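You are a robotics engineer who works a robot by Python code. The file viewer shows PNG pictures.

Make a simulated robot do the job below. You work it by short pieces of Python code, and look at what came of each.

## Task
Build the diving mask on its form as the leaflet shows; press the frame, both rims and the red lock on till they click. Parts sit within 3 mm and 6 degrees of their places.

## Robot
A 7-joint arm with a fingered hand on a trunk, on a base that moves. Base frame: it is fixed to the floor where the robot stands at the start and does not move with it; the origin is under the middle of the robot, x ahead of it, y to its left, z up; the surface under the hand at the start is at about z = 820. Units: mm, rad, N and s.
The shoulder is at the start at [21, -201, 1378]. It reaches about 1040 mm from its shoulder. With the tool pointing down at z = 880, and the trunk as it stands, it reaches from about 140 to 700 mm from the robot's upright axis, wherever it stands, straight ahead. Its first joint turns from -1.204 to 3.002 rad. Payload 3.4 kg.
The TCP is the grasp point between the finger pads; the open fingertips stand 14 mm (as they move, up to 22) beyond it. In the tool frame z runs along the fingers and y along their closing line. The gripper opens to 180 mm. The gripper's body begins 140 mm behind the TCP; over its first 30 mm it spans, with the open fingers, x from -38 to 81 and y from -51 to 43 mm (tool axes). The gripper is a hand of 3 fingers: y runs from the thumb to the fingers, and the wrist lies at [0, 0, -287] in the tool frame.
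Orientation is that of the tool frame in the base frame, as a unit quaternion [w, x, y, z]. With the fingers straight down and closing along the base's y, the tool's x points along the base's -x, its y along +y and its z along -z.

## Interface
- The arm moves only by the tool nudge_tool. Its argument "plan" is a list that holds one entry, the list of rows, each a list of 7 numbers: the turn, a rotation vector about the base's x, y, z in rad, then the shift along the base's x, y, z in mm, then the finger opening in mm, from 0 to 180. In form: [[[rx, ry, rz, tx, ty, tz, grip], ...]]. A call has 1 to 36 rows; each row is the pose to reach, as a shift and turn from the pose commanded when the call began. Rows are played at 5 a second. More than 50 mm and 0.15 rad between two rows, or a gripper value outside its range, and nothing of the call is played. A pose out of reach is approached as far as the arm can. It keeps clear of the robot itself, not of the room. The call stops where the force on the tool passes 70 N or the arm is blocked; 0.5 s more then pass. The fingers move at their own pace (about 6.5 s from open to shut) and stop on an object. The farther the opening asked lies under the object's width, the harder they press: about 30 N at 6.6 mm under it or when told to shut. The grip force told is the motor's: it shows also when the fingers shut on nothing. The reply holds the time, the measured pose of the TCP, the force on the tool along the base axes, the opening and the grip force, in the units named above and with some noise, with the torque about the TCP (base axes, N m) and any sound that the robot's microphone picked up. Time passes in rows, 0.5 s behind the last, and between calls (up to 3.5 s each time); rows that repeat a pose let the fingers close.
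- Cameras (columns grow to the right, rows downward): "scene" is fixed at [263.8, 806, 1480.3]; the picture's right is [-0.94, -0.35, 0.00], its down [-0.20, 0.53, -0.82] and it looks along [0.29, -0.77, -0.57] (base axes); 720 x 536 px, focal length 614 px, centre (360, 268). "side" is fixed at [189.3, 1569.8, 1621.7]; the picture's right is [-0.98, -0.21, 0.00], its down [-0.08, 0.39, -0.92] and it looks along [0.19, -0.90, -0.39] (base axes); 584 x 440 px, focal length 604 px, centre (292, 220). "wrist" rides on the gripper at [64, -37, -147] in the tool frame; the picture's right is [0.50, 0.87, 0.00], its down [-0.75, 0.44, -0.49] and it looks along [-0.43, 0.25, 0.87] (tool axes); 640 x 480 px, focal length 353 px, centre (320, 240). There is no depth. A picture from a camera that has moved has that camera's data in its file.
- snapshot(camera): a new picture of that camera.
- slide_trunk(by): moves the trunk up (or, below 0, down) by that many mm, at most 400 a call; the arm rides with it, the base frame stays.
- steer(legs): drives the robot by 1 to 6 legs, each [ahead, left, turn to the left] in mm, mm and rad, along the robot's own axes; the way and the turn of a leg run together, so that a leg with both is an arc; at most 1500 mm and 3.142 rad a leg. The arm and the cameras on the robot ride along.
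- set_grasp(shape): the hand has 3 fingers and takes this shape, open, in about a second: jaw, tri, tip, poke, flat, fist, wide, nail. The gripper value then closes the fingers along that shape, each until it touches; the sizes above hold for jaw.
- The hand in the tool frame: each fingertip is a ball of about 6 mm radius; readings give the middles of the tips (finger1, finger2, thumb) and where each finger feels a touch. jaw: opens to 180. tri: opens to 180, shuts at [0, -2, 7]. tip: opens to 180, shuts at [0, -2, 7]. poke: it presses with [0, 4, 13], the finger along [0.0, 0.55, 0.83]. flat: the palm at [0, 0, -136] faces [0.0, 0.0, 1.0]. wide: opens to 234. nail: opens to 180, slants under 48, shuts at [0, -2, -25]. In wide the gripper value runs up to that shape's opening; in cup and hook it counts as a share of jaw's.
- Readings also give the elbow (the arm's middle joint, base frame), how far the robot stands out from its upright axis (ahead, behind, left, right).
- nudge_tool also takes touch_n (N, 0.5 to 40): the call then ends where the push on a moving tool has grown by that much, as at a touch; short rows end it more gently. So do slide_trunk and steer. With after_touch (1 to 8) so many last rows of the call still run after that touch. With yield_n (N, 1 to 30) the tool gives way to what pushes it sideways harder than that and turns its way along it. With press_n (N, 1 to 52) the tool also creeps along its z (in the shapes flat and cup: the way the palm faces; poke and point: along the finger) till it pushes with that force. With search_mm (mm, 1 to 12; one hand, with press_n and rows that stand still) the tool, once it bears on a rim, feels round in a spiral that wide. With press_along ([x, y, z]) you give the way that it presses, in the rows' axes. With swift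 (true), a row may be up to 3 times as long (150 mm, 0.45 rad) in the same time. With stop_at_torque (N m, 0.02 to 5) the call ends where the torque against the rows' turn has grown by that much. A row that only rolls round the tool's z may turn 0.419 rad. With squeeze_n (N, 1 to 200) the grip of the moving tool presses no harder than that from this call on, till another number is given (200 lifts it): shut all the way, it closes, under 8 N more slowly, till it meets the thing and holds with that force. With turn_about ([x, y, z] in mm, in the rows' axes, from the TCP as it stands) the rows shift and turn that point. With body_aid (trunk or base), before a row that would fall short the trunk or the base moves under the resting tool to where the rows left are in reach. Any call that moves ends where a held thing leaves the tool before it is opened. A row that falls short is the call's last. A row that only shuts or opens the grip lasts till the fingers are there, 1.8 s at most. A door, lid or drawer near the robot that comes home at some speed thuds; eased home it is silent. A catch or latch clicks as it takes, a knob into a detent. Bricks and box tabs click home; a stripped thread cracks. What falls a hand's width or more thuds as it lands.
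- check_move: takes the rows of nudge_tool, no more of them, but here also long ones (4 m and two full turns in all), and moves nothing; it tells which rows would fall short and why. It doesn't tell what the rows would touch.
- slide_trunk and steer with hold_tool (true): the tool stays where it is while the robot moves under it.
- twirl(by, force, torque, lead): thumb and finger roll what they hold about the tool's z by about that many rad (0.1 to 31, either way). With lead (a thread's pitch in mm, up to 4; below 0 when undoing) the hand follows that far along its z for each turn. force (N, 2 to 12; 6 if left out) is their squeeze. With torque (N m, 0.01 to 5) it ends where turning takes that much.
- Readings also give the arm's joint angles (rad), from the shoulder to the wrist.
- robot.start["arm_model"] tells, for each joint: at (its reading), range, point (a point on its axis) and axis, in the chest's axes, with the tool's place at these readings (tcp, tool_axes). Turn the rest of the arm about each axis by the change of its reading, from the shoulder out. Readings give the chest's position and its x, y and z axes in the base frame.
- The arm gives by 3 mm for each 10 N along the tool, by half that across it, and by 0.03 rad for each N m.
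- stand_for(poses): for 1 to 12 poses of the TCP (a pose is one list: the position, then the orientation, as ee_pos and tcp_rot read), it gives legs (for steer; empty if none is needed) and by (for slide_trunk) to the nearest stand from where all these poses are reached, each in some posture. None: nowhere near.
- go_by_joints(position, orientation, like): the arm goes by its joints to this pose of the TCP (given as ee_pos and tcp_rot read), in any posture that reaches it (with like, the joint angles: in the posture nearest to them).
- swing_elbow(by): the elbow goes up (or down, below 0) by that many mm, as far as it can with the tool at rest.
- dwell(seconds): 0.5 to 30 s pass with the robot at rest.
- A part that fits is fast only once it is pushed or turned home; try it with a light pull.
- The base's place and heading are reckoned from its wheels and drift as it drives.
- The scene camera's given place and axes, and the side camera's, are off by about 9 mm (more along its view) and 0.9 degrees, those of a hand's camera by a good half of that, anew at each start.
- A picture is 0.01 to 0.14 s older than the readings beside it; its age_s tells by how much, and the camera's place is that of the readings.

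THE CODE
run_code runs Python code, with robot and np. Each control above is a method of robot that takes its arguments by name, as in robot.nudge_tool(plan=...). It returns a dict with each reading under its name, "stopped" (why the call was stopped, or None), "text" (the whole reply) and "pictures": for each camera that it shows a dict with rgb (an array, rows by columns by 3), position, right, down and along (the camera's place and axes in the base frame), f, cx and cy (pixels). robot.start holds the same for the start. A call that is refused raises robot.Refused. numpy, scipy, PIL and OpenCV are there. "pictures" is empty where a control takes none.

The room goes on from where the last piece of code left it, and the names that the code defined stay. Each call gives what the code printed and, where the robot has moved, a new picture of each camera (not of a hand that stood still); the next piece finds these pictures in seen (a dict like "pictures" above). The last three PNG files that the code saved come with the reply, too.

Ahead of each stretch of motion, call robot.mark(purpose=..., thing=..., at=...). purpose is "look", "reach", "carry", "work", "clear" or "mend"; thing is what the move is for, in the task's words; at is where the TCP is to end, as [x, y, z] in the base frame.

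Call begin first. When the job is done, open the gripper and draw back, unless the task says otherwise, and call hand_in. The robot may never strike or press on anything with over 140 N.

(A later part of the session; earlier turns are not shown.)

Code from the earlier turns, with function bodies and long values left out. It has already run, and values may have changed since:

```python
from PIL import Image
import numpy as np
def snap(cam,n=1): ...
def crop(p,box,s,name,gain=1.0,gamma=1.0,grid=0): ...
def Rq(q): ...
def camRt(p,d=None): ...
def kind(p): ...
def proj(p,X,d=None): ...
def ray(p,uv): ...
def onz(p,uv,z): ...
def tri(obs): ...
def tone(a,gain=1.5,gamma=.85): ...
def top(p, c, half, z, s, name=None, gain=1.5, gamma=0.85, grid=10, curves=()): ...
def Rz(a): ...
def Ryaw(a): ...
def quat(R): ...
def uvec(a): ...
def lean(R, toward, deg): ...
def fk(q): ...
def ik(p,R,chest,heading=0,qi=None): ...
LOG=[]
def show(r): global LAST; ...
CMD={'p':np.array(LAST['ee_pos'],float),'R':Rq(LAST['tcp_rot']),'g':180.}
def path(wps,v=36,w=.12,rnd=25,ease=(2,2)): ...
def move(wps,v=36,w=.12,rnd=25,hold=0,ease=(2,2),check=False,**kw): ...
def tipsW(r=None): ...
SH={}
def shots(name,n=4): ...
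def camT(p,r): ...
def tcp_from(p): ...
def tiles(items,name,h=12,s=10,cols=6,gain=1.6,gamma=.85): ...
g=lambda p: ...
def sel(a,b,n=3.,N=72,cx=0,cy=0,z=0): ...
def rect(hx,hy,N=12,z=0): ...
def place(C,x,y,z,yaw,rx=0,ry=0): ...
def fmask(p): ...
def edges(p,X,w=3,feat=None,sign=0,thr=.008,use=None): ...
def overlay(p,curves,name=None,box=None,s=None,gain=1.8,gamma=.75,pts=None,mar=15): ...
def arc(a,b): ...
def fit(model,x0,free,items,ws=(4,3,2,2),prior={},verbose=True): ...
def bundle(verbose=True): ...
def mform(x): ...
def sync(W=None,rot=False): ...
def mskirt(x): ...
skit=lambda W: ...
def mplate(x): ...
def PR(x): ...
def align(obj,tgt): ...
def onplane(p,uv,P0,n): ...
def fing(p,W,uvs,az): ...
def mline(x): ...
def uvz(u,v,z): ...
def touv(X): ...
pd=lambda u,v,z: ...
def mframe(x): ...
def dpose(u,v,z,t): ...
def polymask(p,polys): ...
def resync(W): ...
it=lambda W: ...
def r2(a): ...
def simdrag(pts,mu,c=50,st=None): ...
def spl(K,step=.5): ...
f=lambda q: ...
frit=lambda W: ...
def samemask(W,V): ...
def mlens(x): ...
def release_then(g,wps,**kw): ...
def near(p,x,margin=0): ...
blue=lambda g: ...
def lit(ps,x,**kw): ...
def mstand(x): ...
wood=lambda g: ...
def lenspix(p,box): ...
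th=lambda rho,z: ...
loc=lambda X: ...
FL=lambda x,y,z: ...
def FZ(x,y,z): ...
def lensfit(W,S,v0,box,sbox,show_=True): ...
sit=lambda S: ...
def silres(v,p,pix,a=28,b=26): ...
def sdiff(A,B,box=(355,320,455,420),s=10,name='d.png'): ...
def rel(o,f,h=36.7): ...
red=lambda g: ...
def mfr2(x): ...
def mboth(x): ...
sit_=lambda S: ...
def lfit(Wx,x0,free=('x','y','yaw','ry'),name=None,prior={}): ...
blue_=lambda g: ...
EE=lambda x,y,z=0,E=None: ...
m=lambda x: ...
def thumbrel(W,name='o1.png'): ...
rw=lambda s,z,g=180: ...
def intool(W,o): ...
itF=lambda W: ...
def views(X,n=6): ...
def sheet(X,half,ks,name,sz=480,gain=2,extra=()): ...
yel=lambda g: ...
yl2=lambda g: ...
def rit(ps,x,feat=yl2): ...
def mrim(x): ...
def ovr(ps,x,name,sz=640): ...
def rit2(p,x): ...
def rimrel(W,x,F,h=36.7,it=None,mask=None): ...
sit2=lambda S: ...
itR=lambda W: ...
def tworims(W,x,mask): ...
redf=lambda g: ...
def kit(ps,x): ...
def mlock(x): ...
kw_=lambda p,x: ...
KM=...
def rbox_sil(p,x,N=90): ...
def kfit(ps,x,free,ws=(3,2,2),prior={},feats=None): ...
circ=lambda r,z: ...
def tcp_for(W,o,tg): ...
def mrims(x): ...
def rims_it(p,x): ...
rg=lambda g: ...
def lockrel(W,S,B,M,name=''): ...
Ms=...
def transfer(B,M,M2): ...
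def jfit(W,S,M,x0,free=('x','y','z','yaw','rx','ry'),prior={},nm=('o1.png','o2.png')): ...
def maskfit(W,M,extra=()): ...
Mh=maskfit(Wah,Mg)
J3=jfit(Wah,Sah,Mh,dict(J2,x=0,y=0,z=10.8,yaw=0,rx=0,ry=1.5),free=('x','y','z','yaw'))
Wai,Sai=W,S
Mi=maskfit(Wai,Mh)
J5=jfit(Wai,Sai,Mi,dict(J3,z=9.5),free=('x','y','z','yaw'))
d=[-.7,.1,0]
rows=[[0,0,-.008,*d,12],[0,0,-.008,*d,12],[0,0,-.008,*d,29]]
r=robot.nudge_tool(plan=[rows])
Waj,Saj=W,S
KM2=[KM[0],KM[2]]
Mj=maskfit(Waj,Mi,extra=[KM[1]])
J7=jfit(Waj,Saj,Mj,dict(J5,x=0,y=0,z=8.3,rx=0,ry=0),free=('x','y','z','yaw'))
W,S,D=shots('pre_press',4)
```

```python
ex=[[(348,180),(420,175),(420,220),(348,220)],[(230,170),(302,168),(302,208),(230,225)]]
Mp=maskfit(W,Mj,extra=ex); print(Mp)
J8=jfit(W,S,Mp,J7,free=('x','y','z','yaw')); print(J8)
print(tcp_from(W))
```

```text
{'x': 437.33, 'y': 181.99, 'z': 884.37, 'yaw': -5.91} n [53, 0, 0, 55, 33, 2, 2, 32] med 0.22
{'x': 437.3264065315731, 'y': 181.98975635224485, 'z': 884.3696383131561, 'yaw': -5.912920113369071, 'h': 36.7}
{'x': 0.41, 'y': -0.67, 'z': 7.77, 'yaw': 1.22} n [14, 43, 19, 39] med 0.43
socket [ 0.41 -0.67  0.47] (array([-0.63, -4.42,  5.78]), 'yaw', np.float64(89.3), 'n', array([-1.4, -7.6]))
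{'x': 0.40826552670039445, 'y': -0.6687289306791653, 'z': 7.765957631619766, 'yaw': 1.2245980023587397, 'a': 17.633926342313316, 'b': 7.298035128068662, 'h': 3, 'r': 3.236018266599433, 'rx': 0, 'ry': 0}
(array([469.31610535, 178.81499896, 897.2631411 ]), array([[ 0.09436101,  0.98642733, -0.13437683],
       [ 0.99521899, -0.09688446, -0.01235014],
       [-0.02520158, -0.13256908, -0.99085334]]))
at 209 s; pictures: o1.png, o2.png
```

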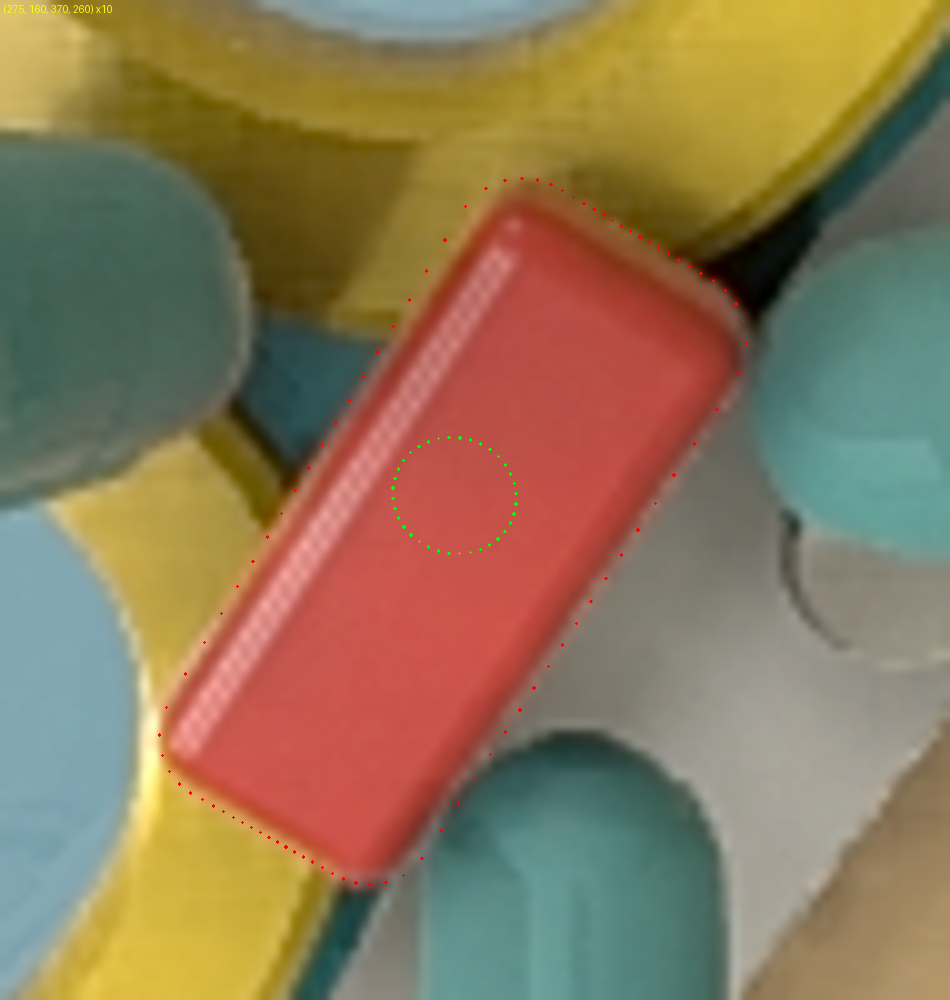

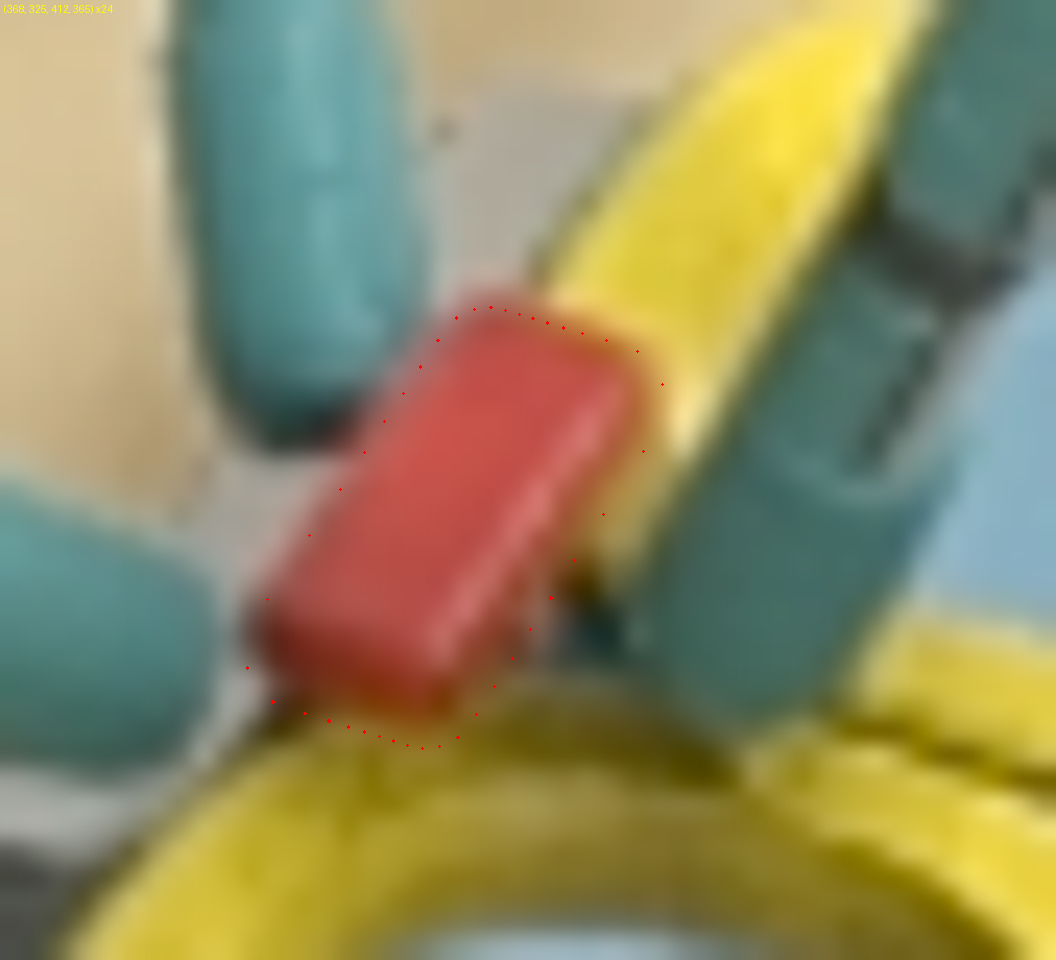

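```python
p0=CMD['p'].copy(); lockw=p0+CMD['R']@np.array([-0.6,-4.4,5.8]); print(lockw)
Rp=Ryaw(264.3); print(Rp.round(3))
pp=lockw-Rp@np.array([0,5.3,0]); pp[2]=p0[2]+17
robot.mark(purpose='work',thing='red lock',at=[float(pp[0]),float(pp[1]),904.0])
r=move([(p0+[0.7,0,15],Rp,29),(pp,Rp,8)],v=7,w=.07,rnd=4,hold=2,ease=(1,1),squeeze_n=9)
W,S,D=shots('above_lock',4)
Image.fromarray(W['rgb'].astype(np.uint8)).save('w.png'); crop(S,(343,280,463,390),7,'s.png')
crop(W,(240,130,420,290),6,'wz.png')
```

```text
[463.38200092 177.5352385  892.14126437]
[[ 0.099  0.995  0.   ]
 [ 0.995 -0.099  0.   ]
 [ 0.     0.    -1.   ]]
clock: 210.5
ee_pos: [458.3, 177.9, 914.9]
tcp_rot: [0.0, 0.74, 0.672, -0.002]
wrist_force: [-0.5, 0.3, -0.4]
mean force: [-0.26, -0.06, 0.05]
wrist_torque: [0.01, 0.01, 0.0]
finger_gap: 8.2
gripper_force: 0.0
shape: wide
fingertips: [[8.0, 4.6, 7.0], [-9.4, 5.4, 6.9], [-0.7, -10.0, 6.9]]
joint angles: [1.473, 0.504, -1.55, 1.785, -1.689, 1.56, -1.765]
joints allow a turn about the tool's z of: [4.887, -1.222]
robot x, y, heading: [8.5, 186.1, 0.006]
err [ 0.2 -0.2  0.6] [-0.15  0.17  0.19]
at 211 s; pictures: scene, wrist, side, w.png, s.png, wz.png
```

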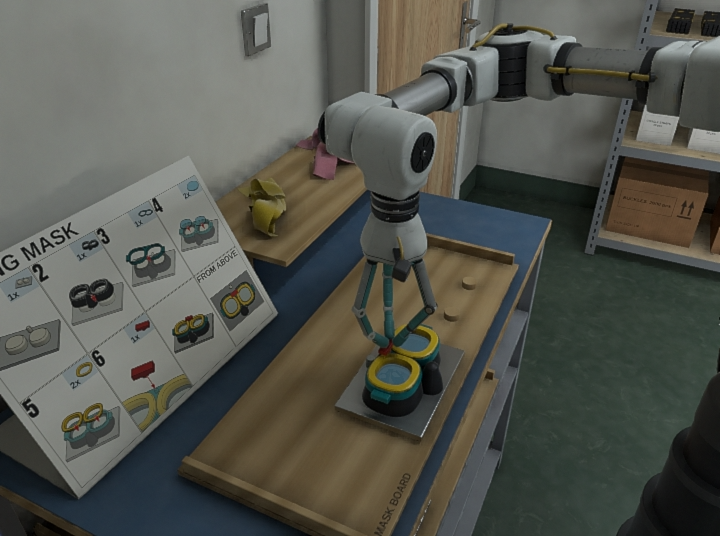

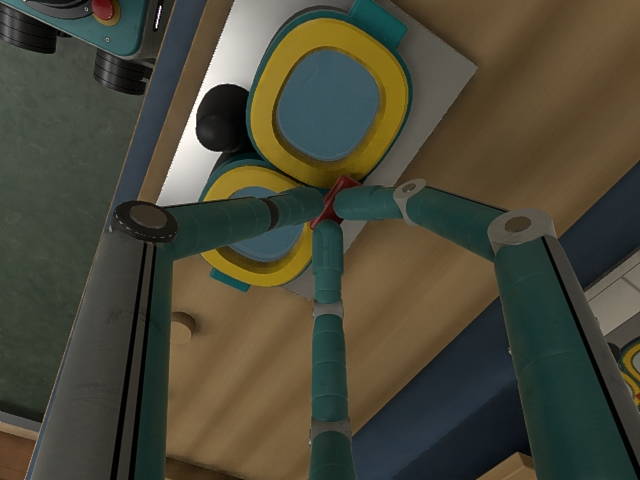

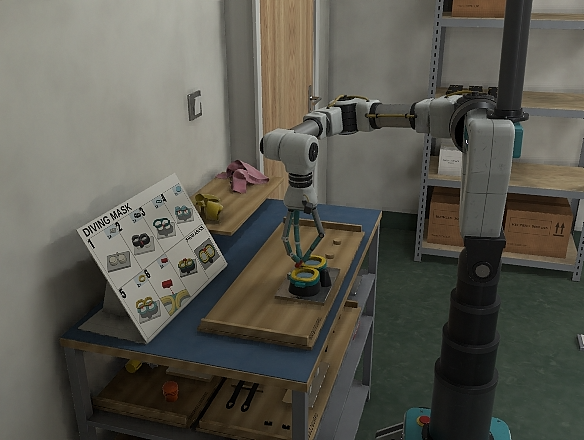

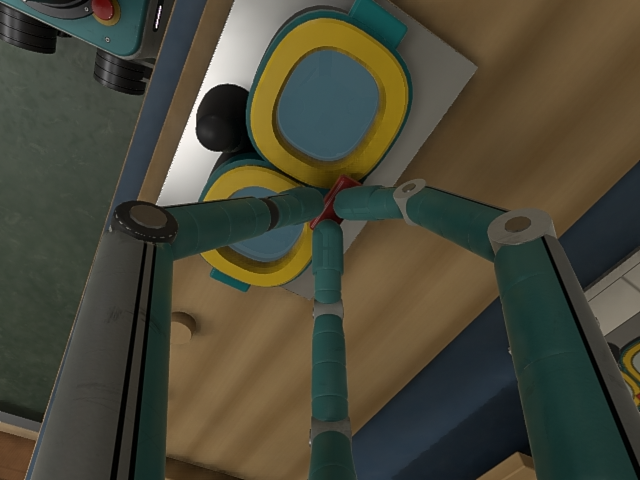

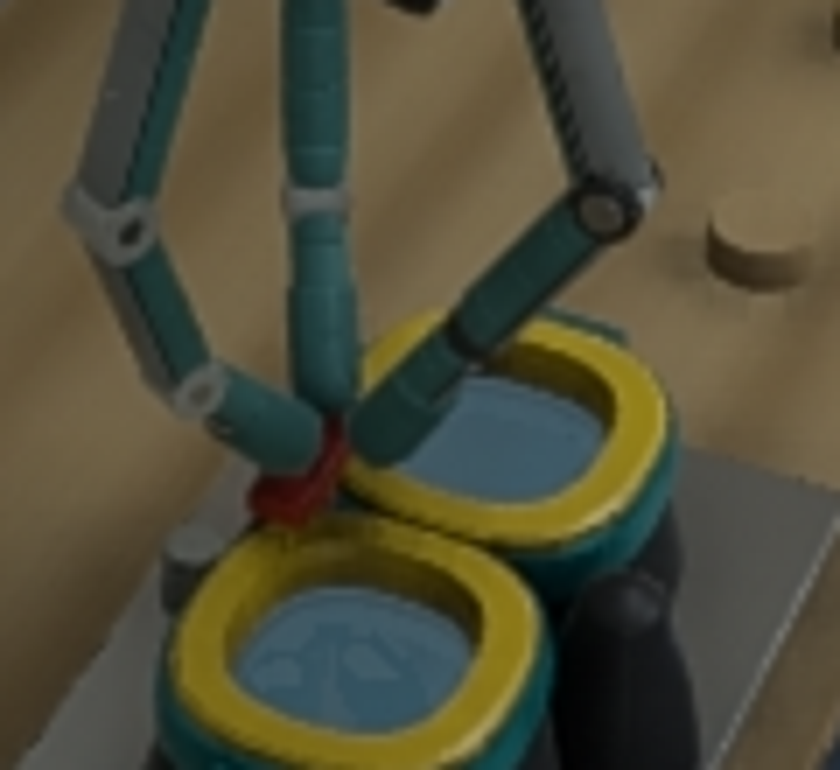

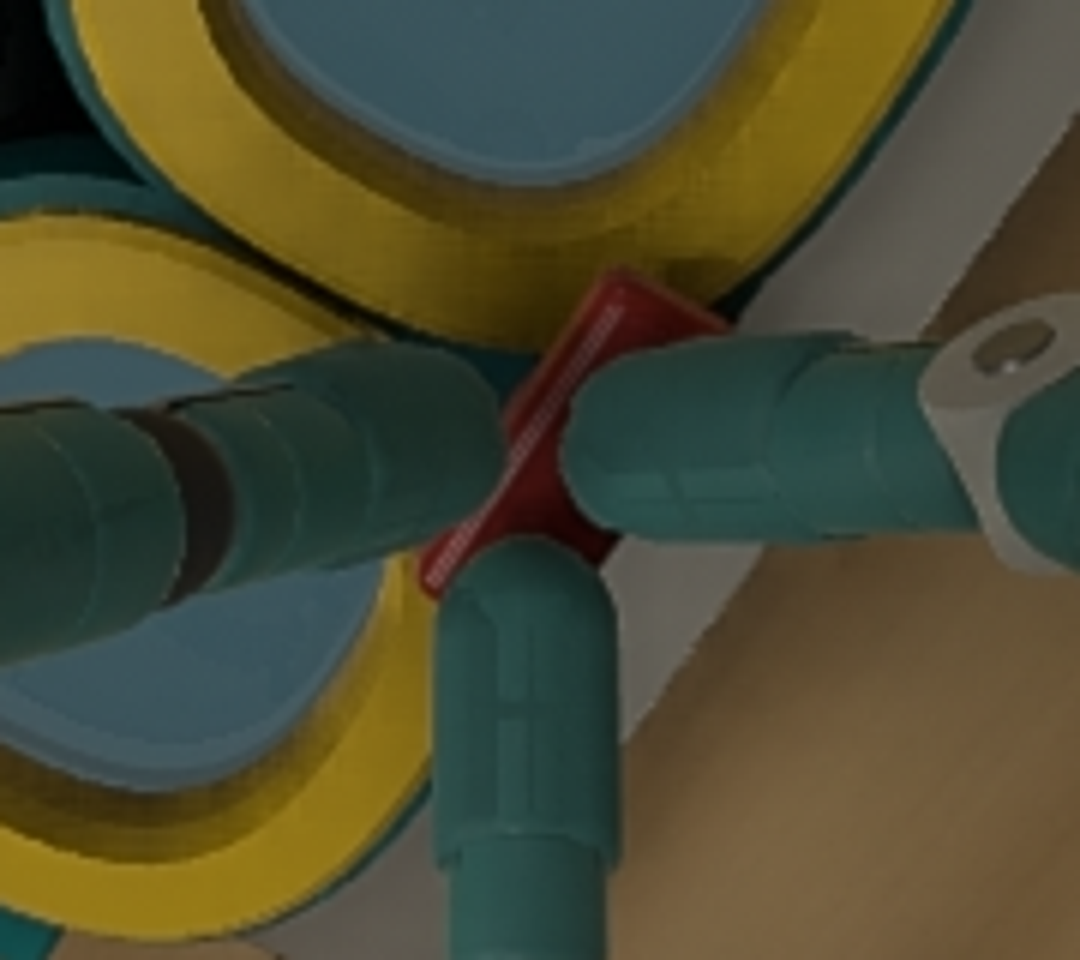

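```python
polymask(W,[[(110,200),(326,184),(326,225),(175,262),(170,480),(55,480)],[(332,182),(425,175),(560,205),(640,480),(530,480),(485,262),(332,222)],[(310,218),(346,218),(356,480),(306,480)],[(340,172),(365,183),(335,235),(306,228)]])
M0=dict(Mp); M0['y']=179.5
Mq=fit(mrims,M0,['x','y','z','yaw'],rims_it(W,M0),ws=(7,4,3,2))
Z=dict(x=-26.6,y=0,z=0,yaw=0)
print(intool(W,transfer(J8,Z,Mq)))
overlay(W,[rbox_sil(W,transfer(J8,Z,Mq))],'o1.png',box=(285,160,380,250),s=10)
```

```text
{'x': 436.17, 'y': 181.99, 'z': 884.33, 'yaw': -5.79} n [55, 0, 0, 63, 24, 6, 4, 27] med 0.18
(array([ 0.36,  4.73, 22.93]), 'yaw', np.float64(89.0), 'n', array([-0. , -0.1]))
at 211 s; pictures: o1.png
```

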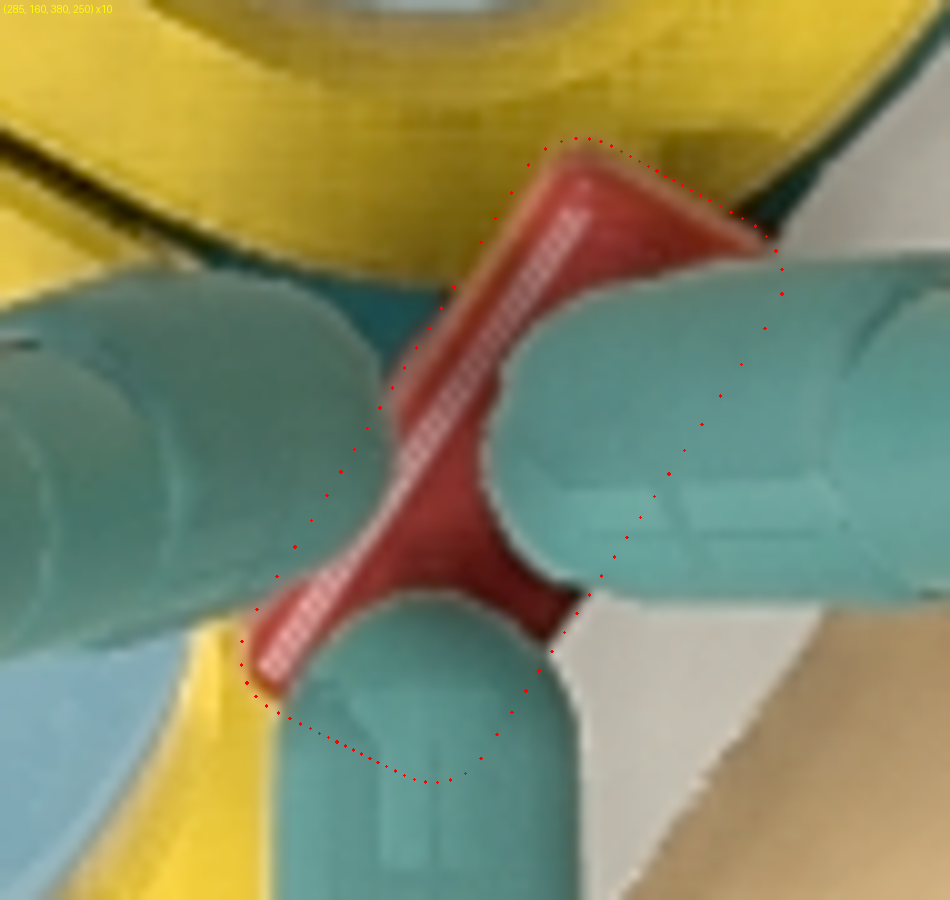

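```python
p1=CMD['p']+CMD['R']@np.array([0.4,-0.9,0])
robot.mark(purpose='work',thing='red lock',at=[float(p1[0]),float(p1[1]),float(p1[2]-12)])
r=move([(p1+[0,0,-3.5],None,11.2),(p1+[0,0,-12],None,11.2)],v=2.2,rnd=1,hold=2,ease=(0,1))
W,S,D=shots('pressed_lock',4)
crop(S,(343,280,463,390),7,'s.png'); crop(W,(240,130,420,290),6,'wz.png')
```

```text
clock: 212.7
ee_pos: [459.6, 177.8, 908.2]
tcp_rot: [0.001, 0.741, 0.672, 0.001]
wrist_force: [-0.6, -1.4, 14.2]
mean force: [0.27, -0.82, 13.18]
wrist_torque: [-0.03, -0.1, -0.02]
finger_gap: 12.3
gripper_force: 0.0
shape: wide
fingertips: [[9.6, 5.1, 7.5], [-10.0, 5.3, 7.5], [0.0, -12.0, 6.8]]
touch: [[8.7, 5.1, 14.1], [-10.4, 5.2, 13.1], -]
joint angles: [1.464, 0.503, -1.555, 1.784, -1.703, 1.552, -1.765]
joints allow a turn about the tool's z of: [4.887, -1.222]
robot x, y, heading: [8.5, 186.1, 0.006]
heard: snap
err [ 2.3 -0.7  5.9] [-0.01 -0.16  0.11]
at 213 s; pictures: scene, wrist, side, s.png, wz.png
```

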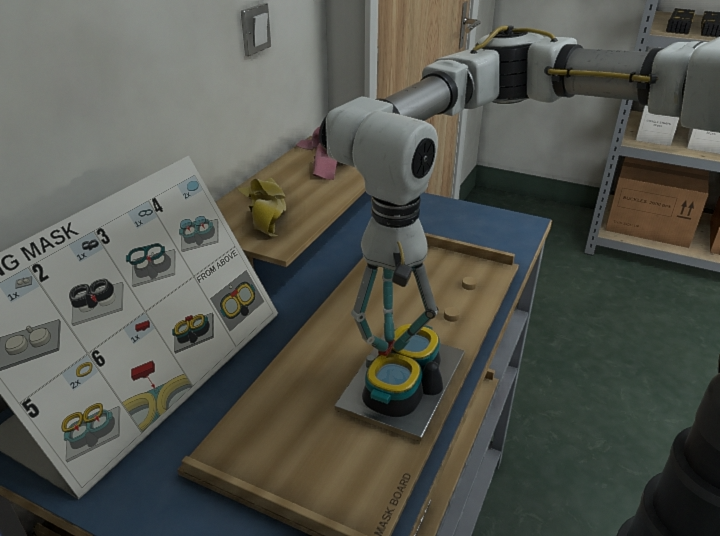

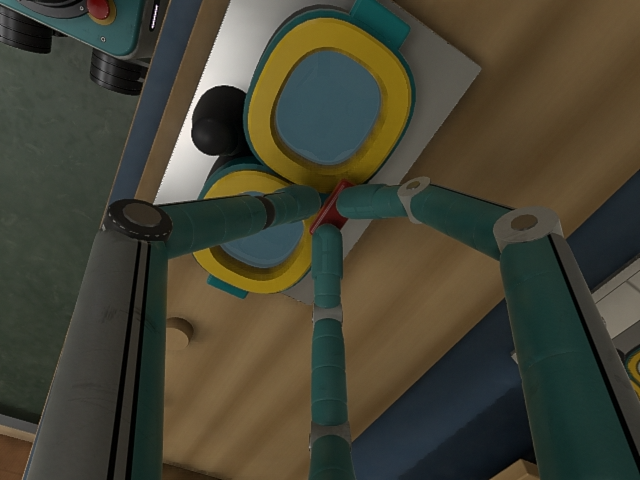

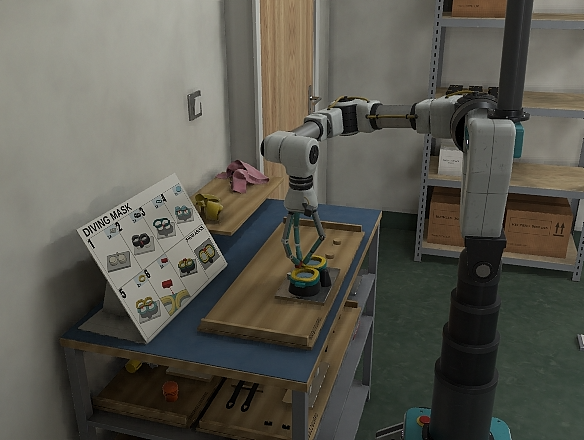

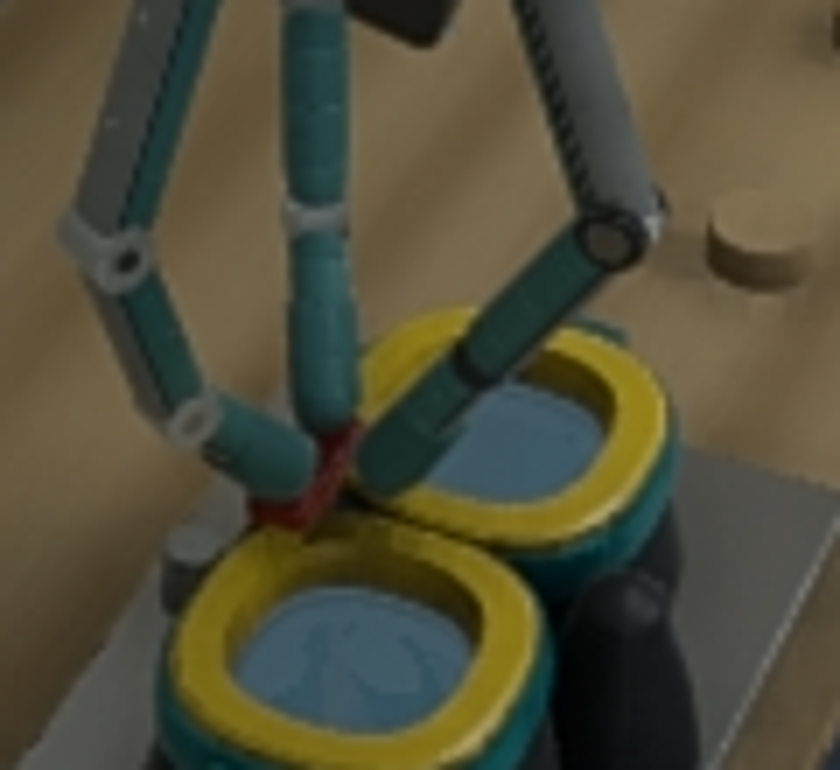

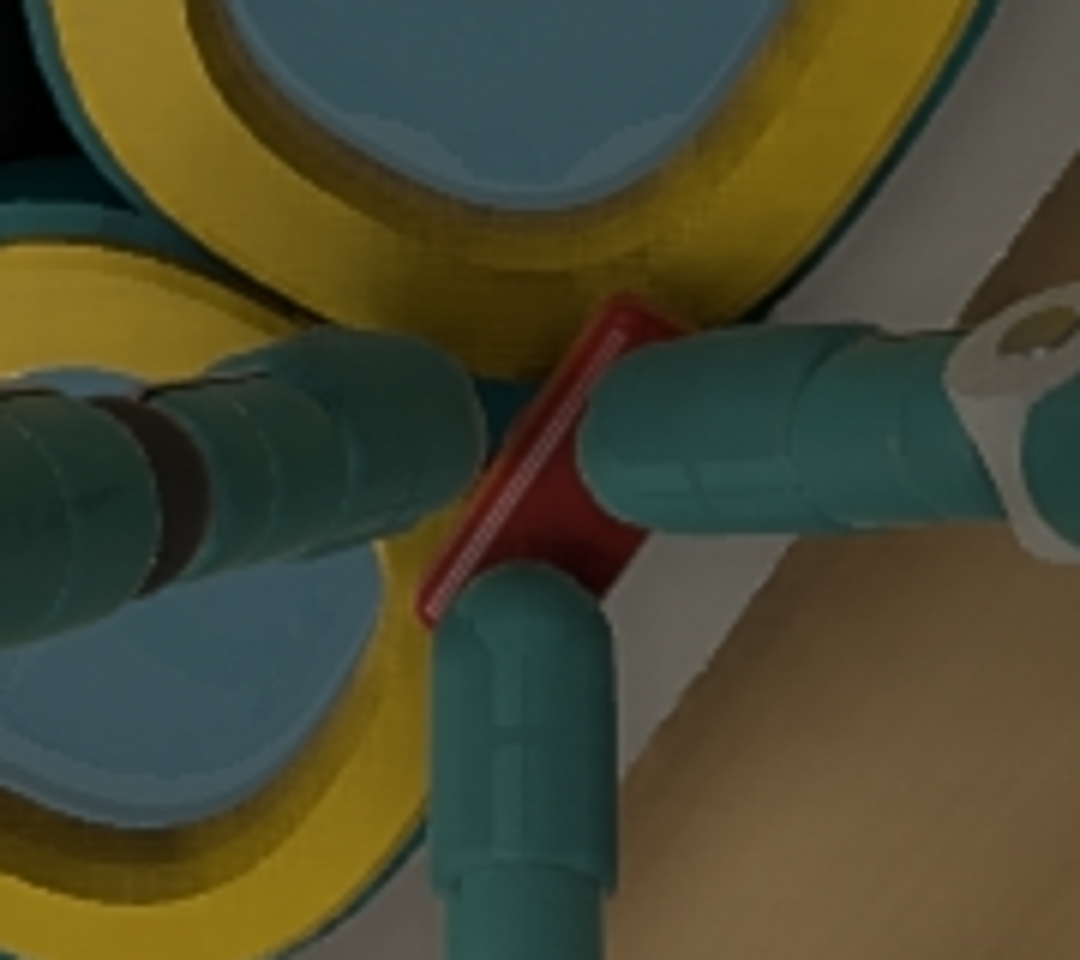

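```python
p0=CMD['p'].copy(); pe=p0+[-45,0,125]
robot.mark(purpose='clear',thing='diving mask',at=[float(v) for v in pe])
r=move([(p0+[0,0,14],None,11.2),(p0+[0,0,55],None,50),(pe,None,80)],v=28,rnd=20,hold=3,ease=(3,2))
W,S,D=shots('final',6)
crop(S,(323,300,483,450),6,'s.png',gain=1.4); crop(D,(265,240,350,315),11,'d.png',gain=1.4); crop(S,(0,150,290,500),3,'leaf.png',gain=1.3)
```

```text
clock: 215.1
ee_pos: [413.7, 177.5, 1028.8]
tcp_rot: [0.0, 0.741, 0.671, 0.001]
wrist_force: [-0.8, 0.3, 0.1]
mean force: [0.13, 0.44, 0.1]
wrist_torque: [-0.01, 0.02, 0.0]
finger_gap: 79.3
gripper_force: 0.1
shape: wide
fingertips: [[40.1, 23.3, 7.2], [-40.8, 22.9, 7.2], [0.1, -44.9, 7.1]]
joint angles: [1.63, 0.513, -1.445, 1.922, -1.501, 1.696, -1.63]
joints allow a turn about the tool's z of: [4.712, -1.222]
robot x, y, heading: [8.5, 186.1, 0.006]
err [ 1.4 -1.   1.5] [ 0.08 -0.08  0.02]
at 215 s; pictures: scene, wrist, side, s.png, d.png, leaf.png
```

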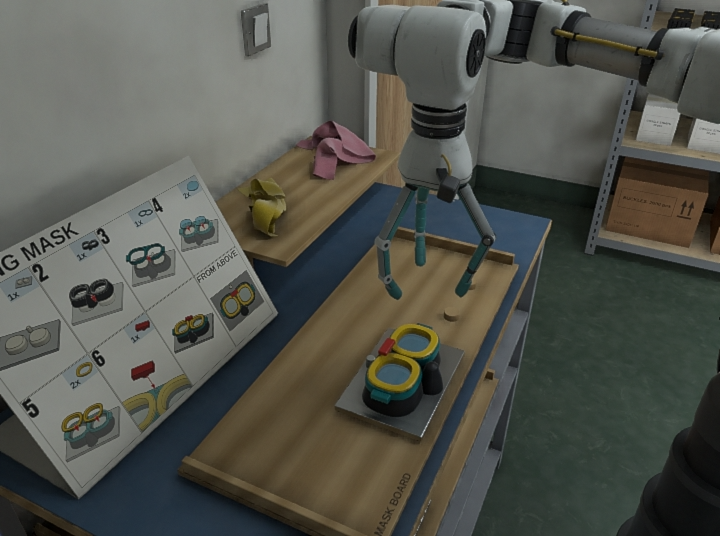

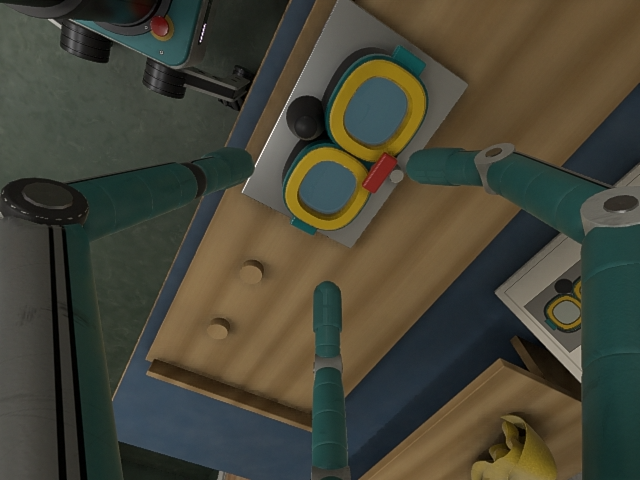

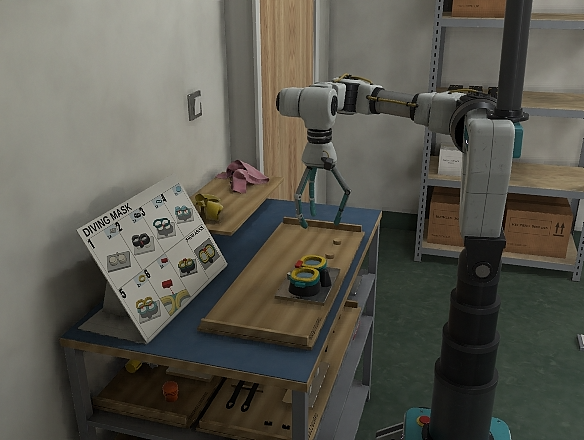

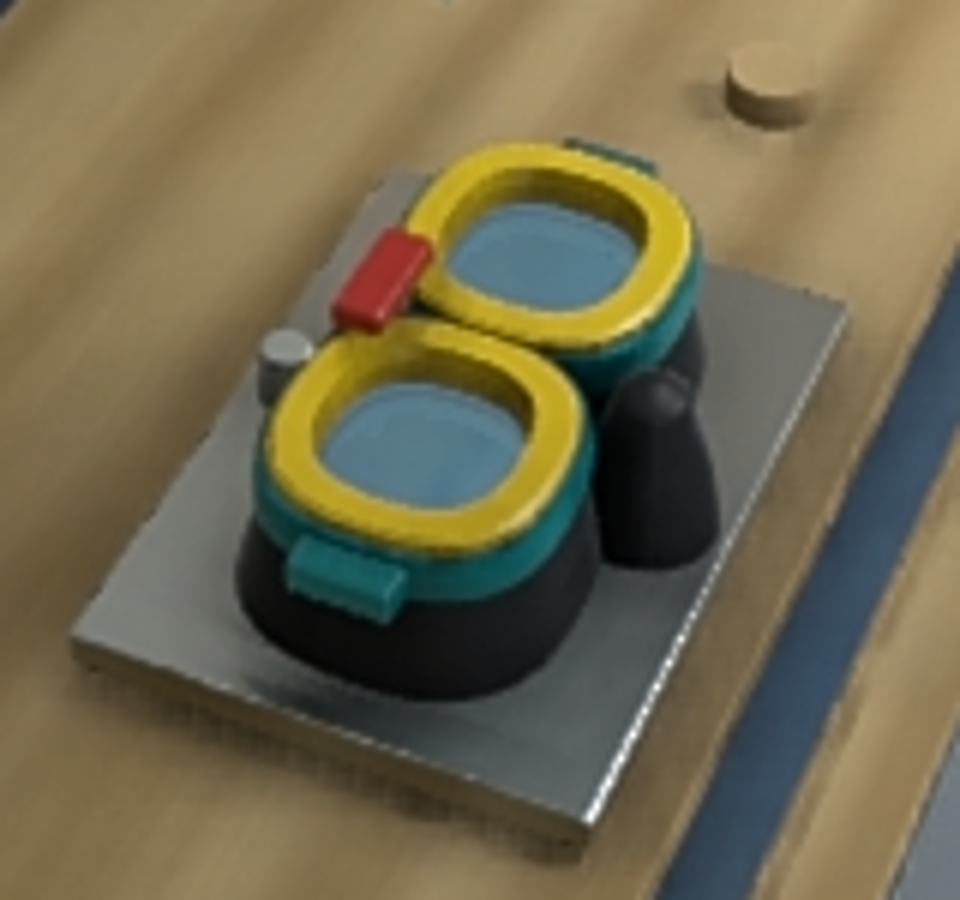

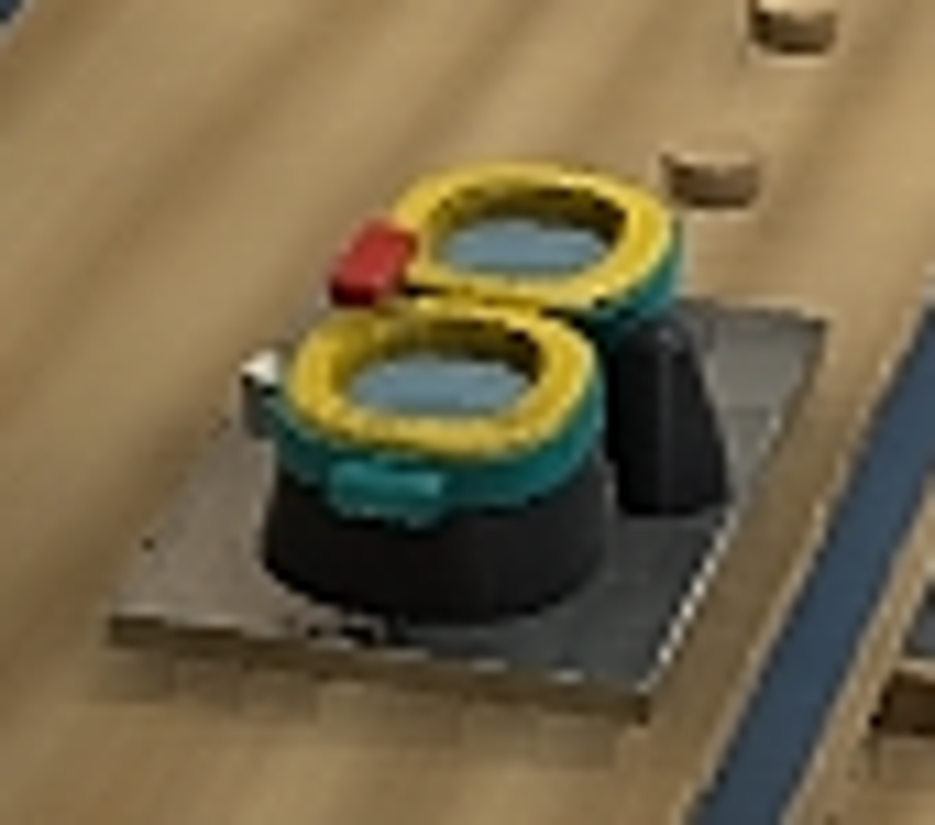

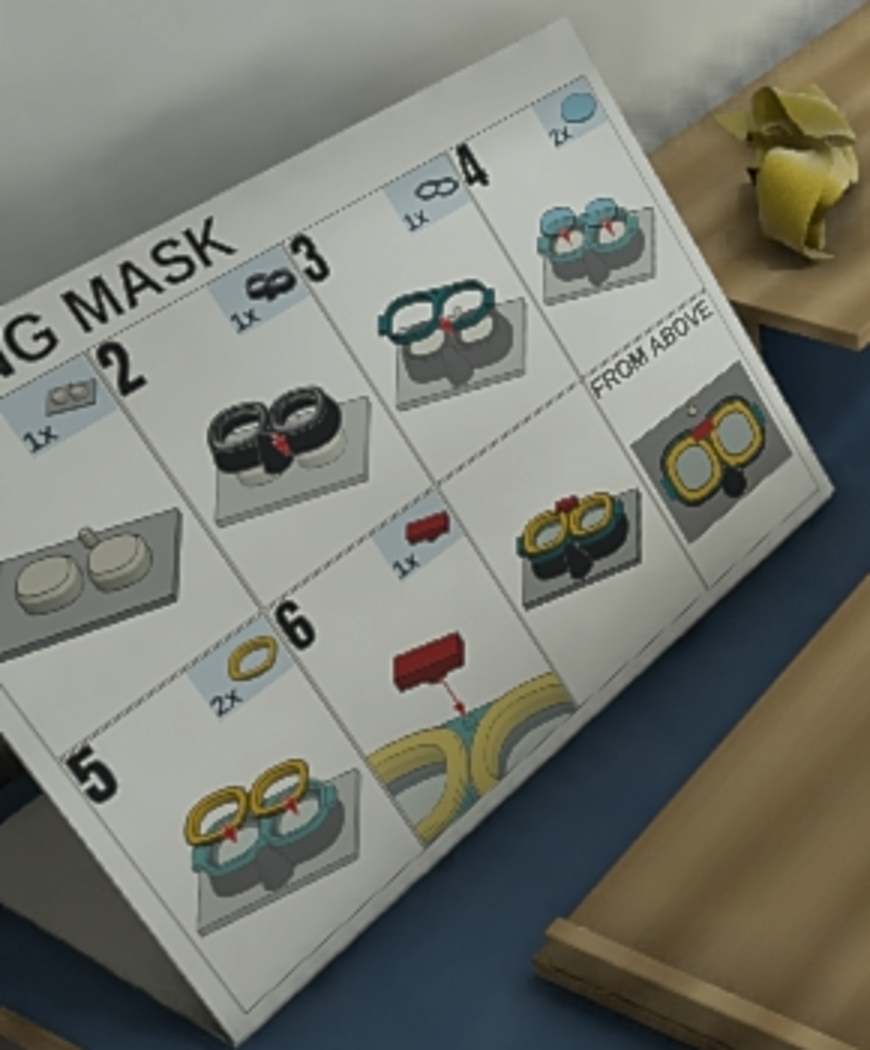

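```python
polymask(W,[[(0,170),(255,145),(255,185),(95,245),(120,480),(0,480)],[(405,146),(510,140),(640,190),(640,480),(580,480),(580,245),(405,184)],[(310,280),(345,280),(350,480),(308,480)]])
M0=dict(Mq)
Mf=fit(mrims,M0,['x','y','z','yaw'],rims_it(W,M0),ws=(6,4,3,2))
Z=dict(x=-26.6,y=0,z=0,yaw=0)
m=lambda x:{'w':rbox_sil(W,transfer(x,Z,Mf)),'s':rbox_sil(S,transfer(x,Z,Ms),N=40)}
C=m(J8)['w']; uv=proj(W,C); T=np.gradient(uv,axis=0); T/=np.linalg.norm(T,axis=1,keepdims=True); o=(uv+3*np.c_[-T[:,1],T[:,0]]).astype(int)
bg=W['rgb'][o[:,1],o[:,0]].astype(float); dark=bg[:,0]<.72*bg[:,1]; yb=bg[:,2]<.6*bg[:,1]
its=[(W,'w',dict(use=dark,feat=red,sign=-1,thr=.02)),(W,'w',dict(use=yb,feat=lambda g:g[...,2]-g[...,1],sign=-1,thr=.015)),(W,'w',dict(use=~dark&~yb,feat=lambda g:g[...,1],sign=1,thr=.02)),(S,'s',dict(feat=rg,sign=-1,thr=.02))]
J9=fit(m,J8,['x','y','z','yaw'],its,ws=(3,2,2,1.5)); print(J9)
overlay(W,[m(J9)['w']],'o1.png',box=(270,35,440,250),s=5)
A=SH['pre_press']['S']
a=crop(A,(368,325,412,365),12,'a.png',gain=1.5); b=crop(S,(368,325,412,365),12,'b.png',gain=1.5)
im=Image.new('RGB',(a.width*2,a.height)); im.paste(a,(0,0)); im.paste(b,(a.width,0)); im.save('ab.png')
def cen(p):
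    g=p['rgb'][332:360,374:400].astype(float); w=np.clip((g[...,0]-g[...,1])/(g[...,0]+g[...,1]+10)-.2,0,.15); yy,xx=np.mgrid[332:360,374:400]; return (w*xx).sum()/w.sum(),(w*yy).sum()/w.sum()
print(cen(A),cen(S), proj(S,np.array([[464,176,892],[464,176,891.]])))
overlay(W,[m(J9)['w']],'o1.png',box=(270,35,440,250),s=5)
crop(W,(500,250,600,360),8,'lf.png',gain=1.8)
```

```text
{'x': 435.45, 'y': 181.08, 'z': 884.17, 'yaw': -5.96} n [36, 21, 21, 44, 37, 20, 31, 39] med 0.27
{'x': 0.93, 'y': -1.31, 'z': 6.84, 'yaw': -3.1} n [0, 29, 27, 39] med 0.25
{'x': 0.9300112880743574, 'y': -1.3067124977525277, 'z': 6.840017545527905, 'yaw': -3.097246341796339, 'a': 17.633926342313316, 'b': 7.298035128068662, 'h': 3, 'r': 3.236018266599433, 'rx': 0, 'ry': 0}
(np.float64(386.34988473633746), np.float64(346.12966683824646)) (np.float64(386.29520171098903), np.float64(346.5272596230373)) [[385.82202699 346.54703727]
 [385.80841487 347.06849205]]
at 215 s; pictures: ab.png, o1.png, lf.png
```

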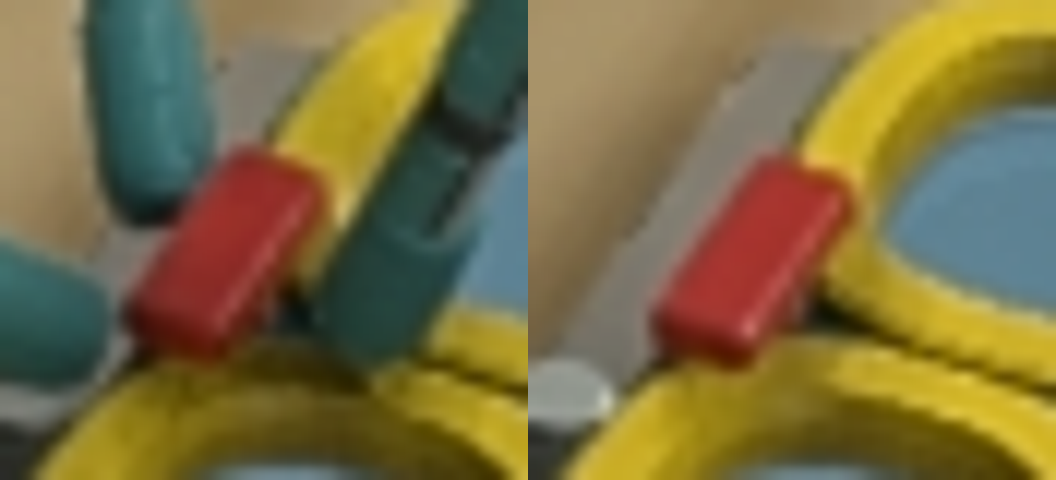

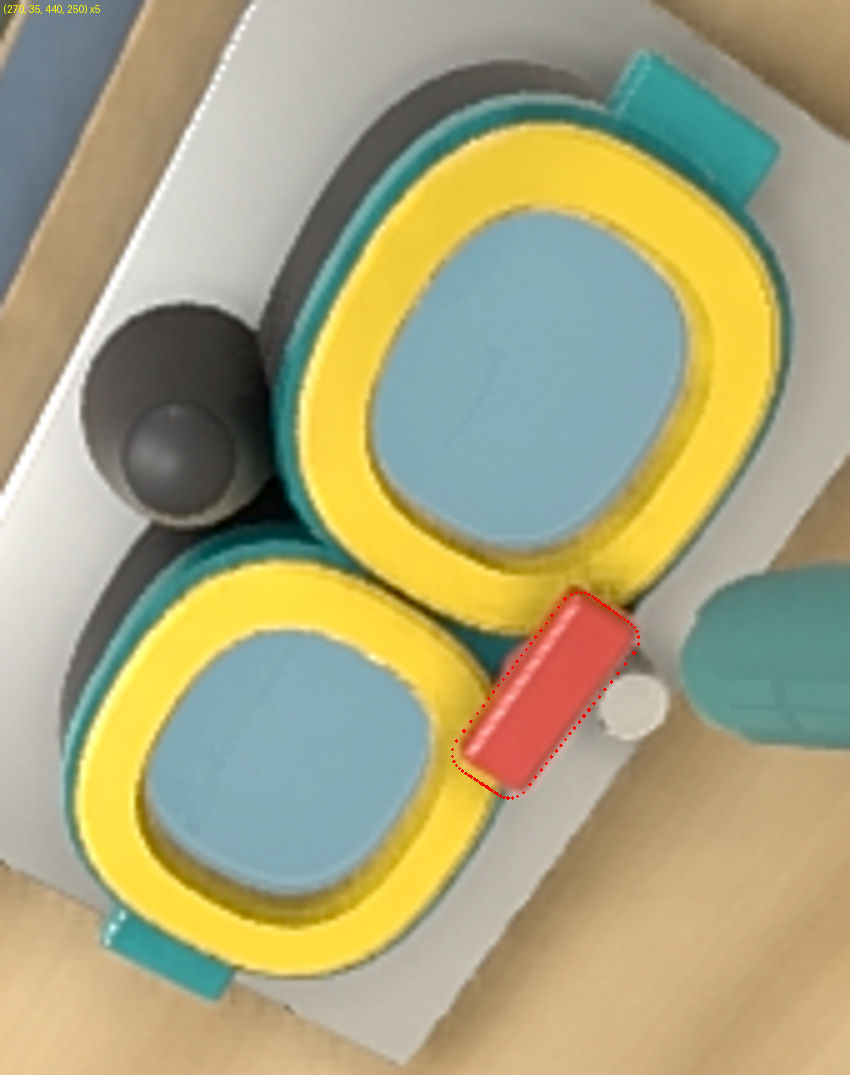

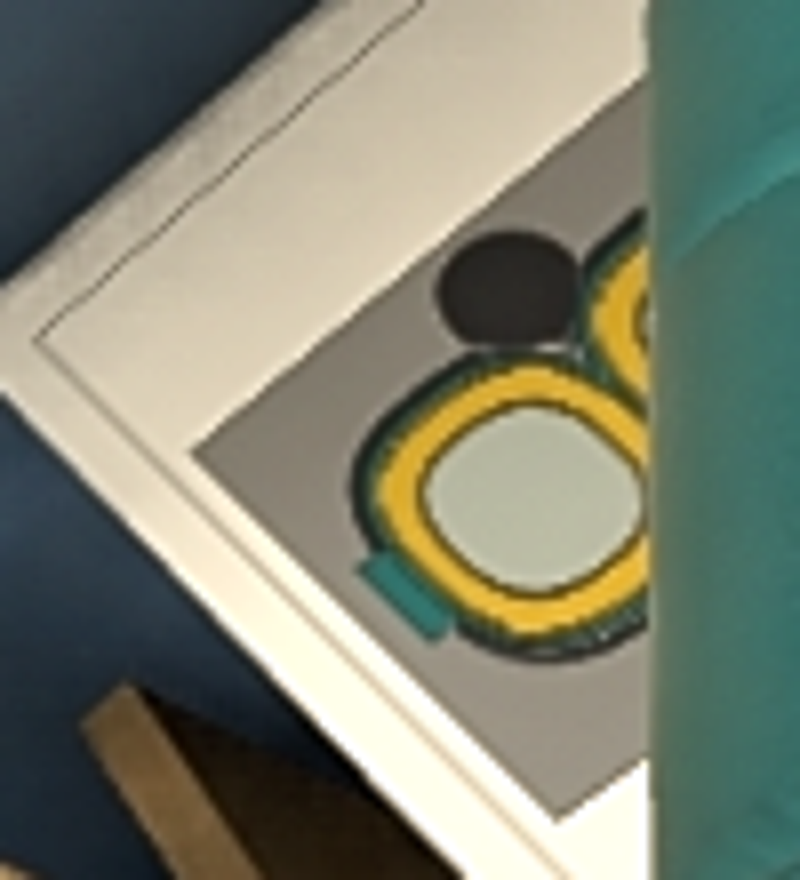

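```python
from scipy.ndimage import map_coordinates
def ortho(Wp,M,z,half=(14,24),res=.1):
    c,R=PR(M); xs=np.arange(-half[0],half[0],res); ys=np.arange(-half[1],half[1],res)
    X,Y=np.meshgrid(xs,ys); P=c+np.c_[X.ravel()+26.6,Y.ravel(),np.full(X.size,z)]@R.T
    uv=proj(Wp,P); im=np.stack([map_coordinates(Wp['rgb'][...,k].astype(float),[uv[:,1],uv[:,0]],order=3) for k in range(3)],-1).reshape(len(ys),len(xs),3)
    return im,xs,ys
ims=[]
for nm,M in (('pre_press',Mp),('final',Mf)):
    im,xs,ys=ortho(SH[nm]['W'],M,10)
    sel=abs(ys)<12; sx=(xs>-7)&(xs<-2.0)
    f=im[sel][:,sx,2]; pk=xs[sx][f.argmax(1)]; k=np.polyfit(ys[sel],pk,1)
    sx2=(xs>4)&(xs<11); f=np.gradient(im[...,1],axis=1)[sel][:,sx2]; pk2=xs[sx2][f.argmax(1)]; k2=np.polyfit(ys[sel],pk2,1)
    print(nm,'highlight yaw',-np.degrees(k[0]).round(2),k[1].round(2),'far edge yaw',-np.degrees(k2[0]).round(2),k2[1].round(2))
    ims.append(np.clip(im*1.5,0,255).astype(np.uint8))
Image.fromarray(np.hstack(ims)).resize((1120,960)).save('or.png')
```

```text
pre_press highlight yaw -1.77 -5.28 far edge yaw -0.49 6.71
final highlight yaw -0.73 -5.37 far edge yaw -7.36 7.28
at 215 s; pictures: or.png
```

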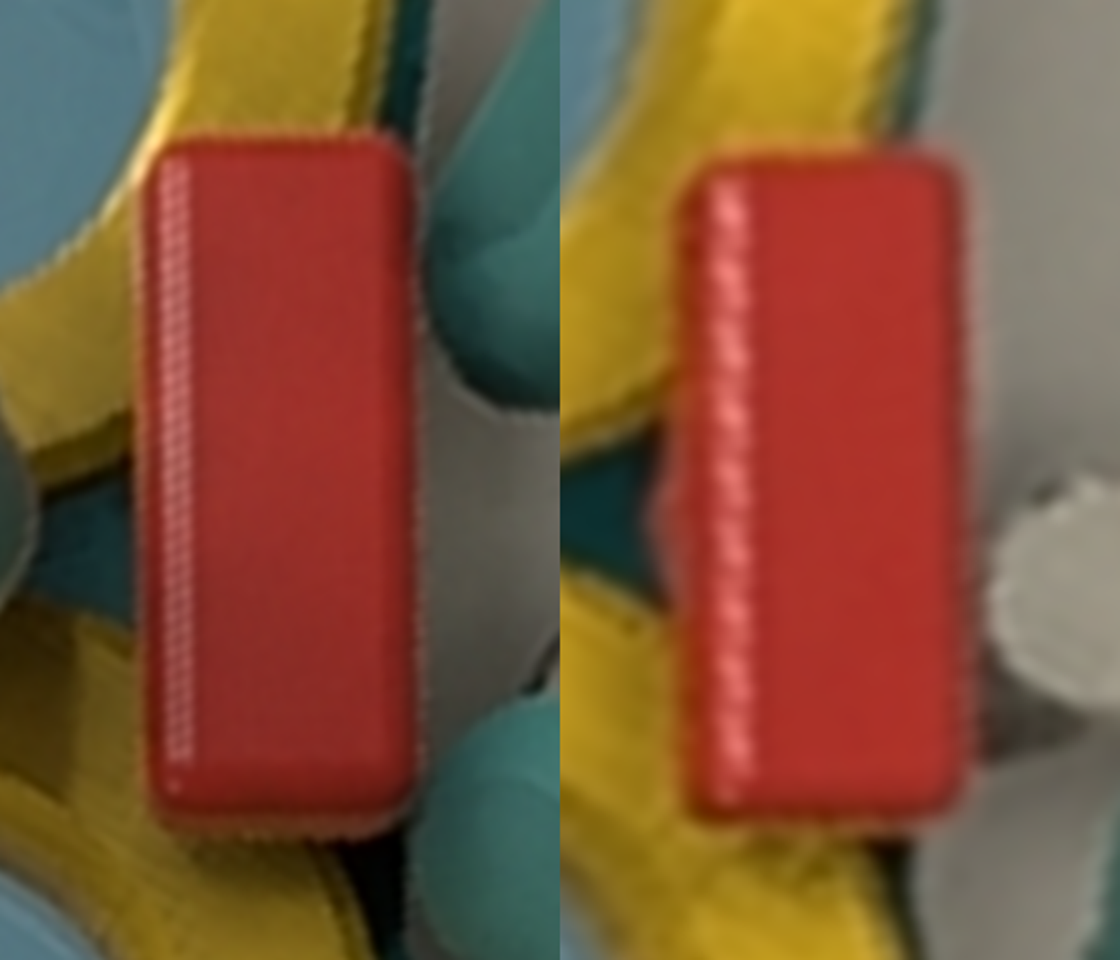

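Request:
hand_in()

```text
Handed in.
```

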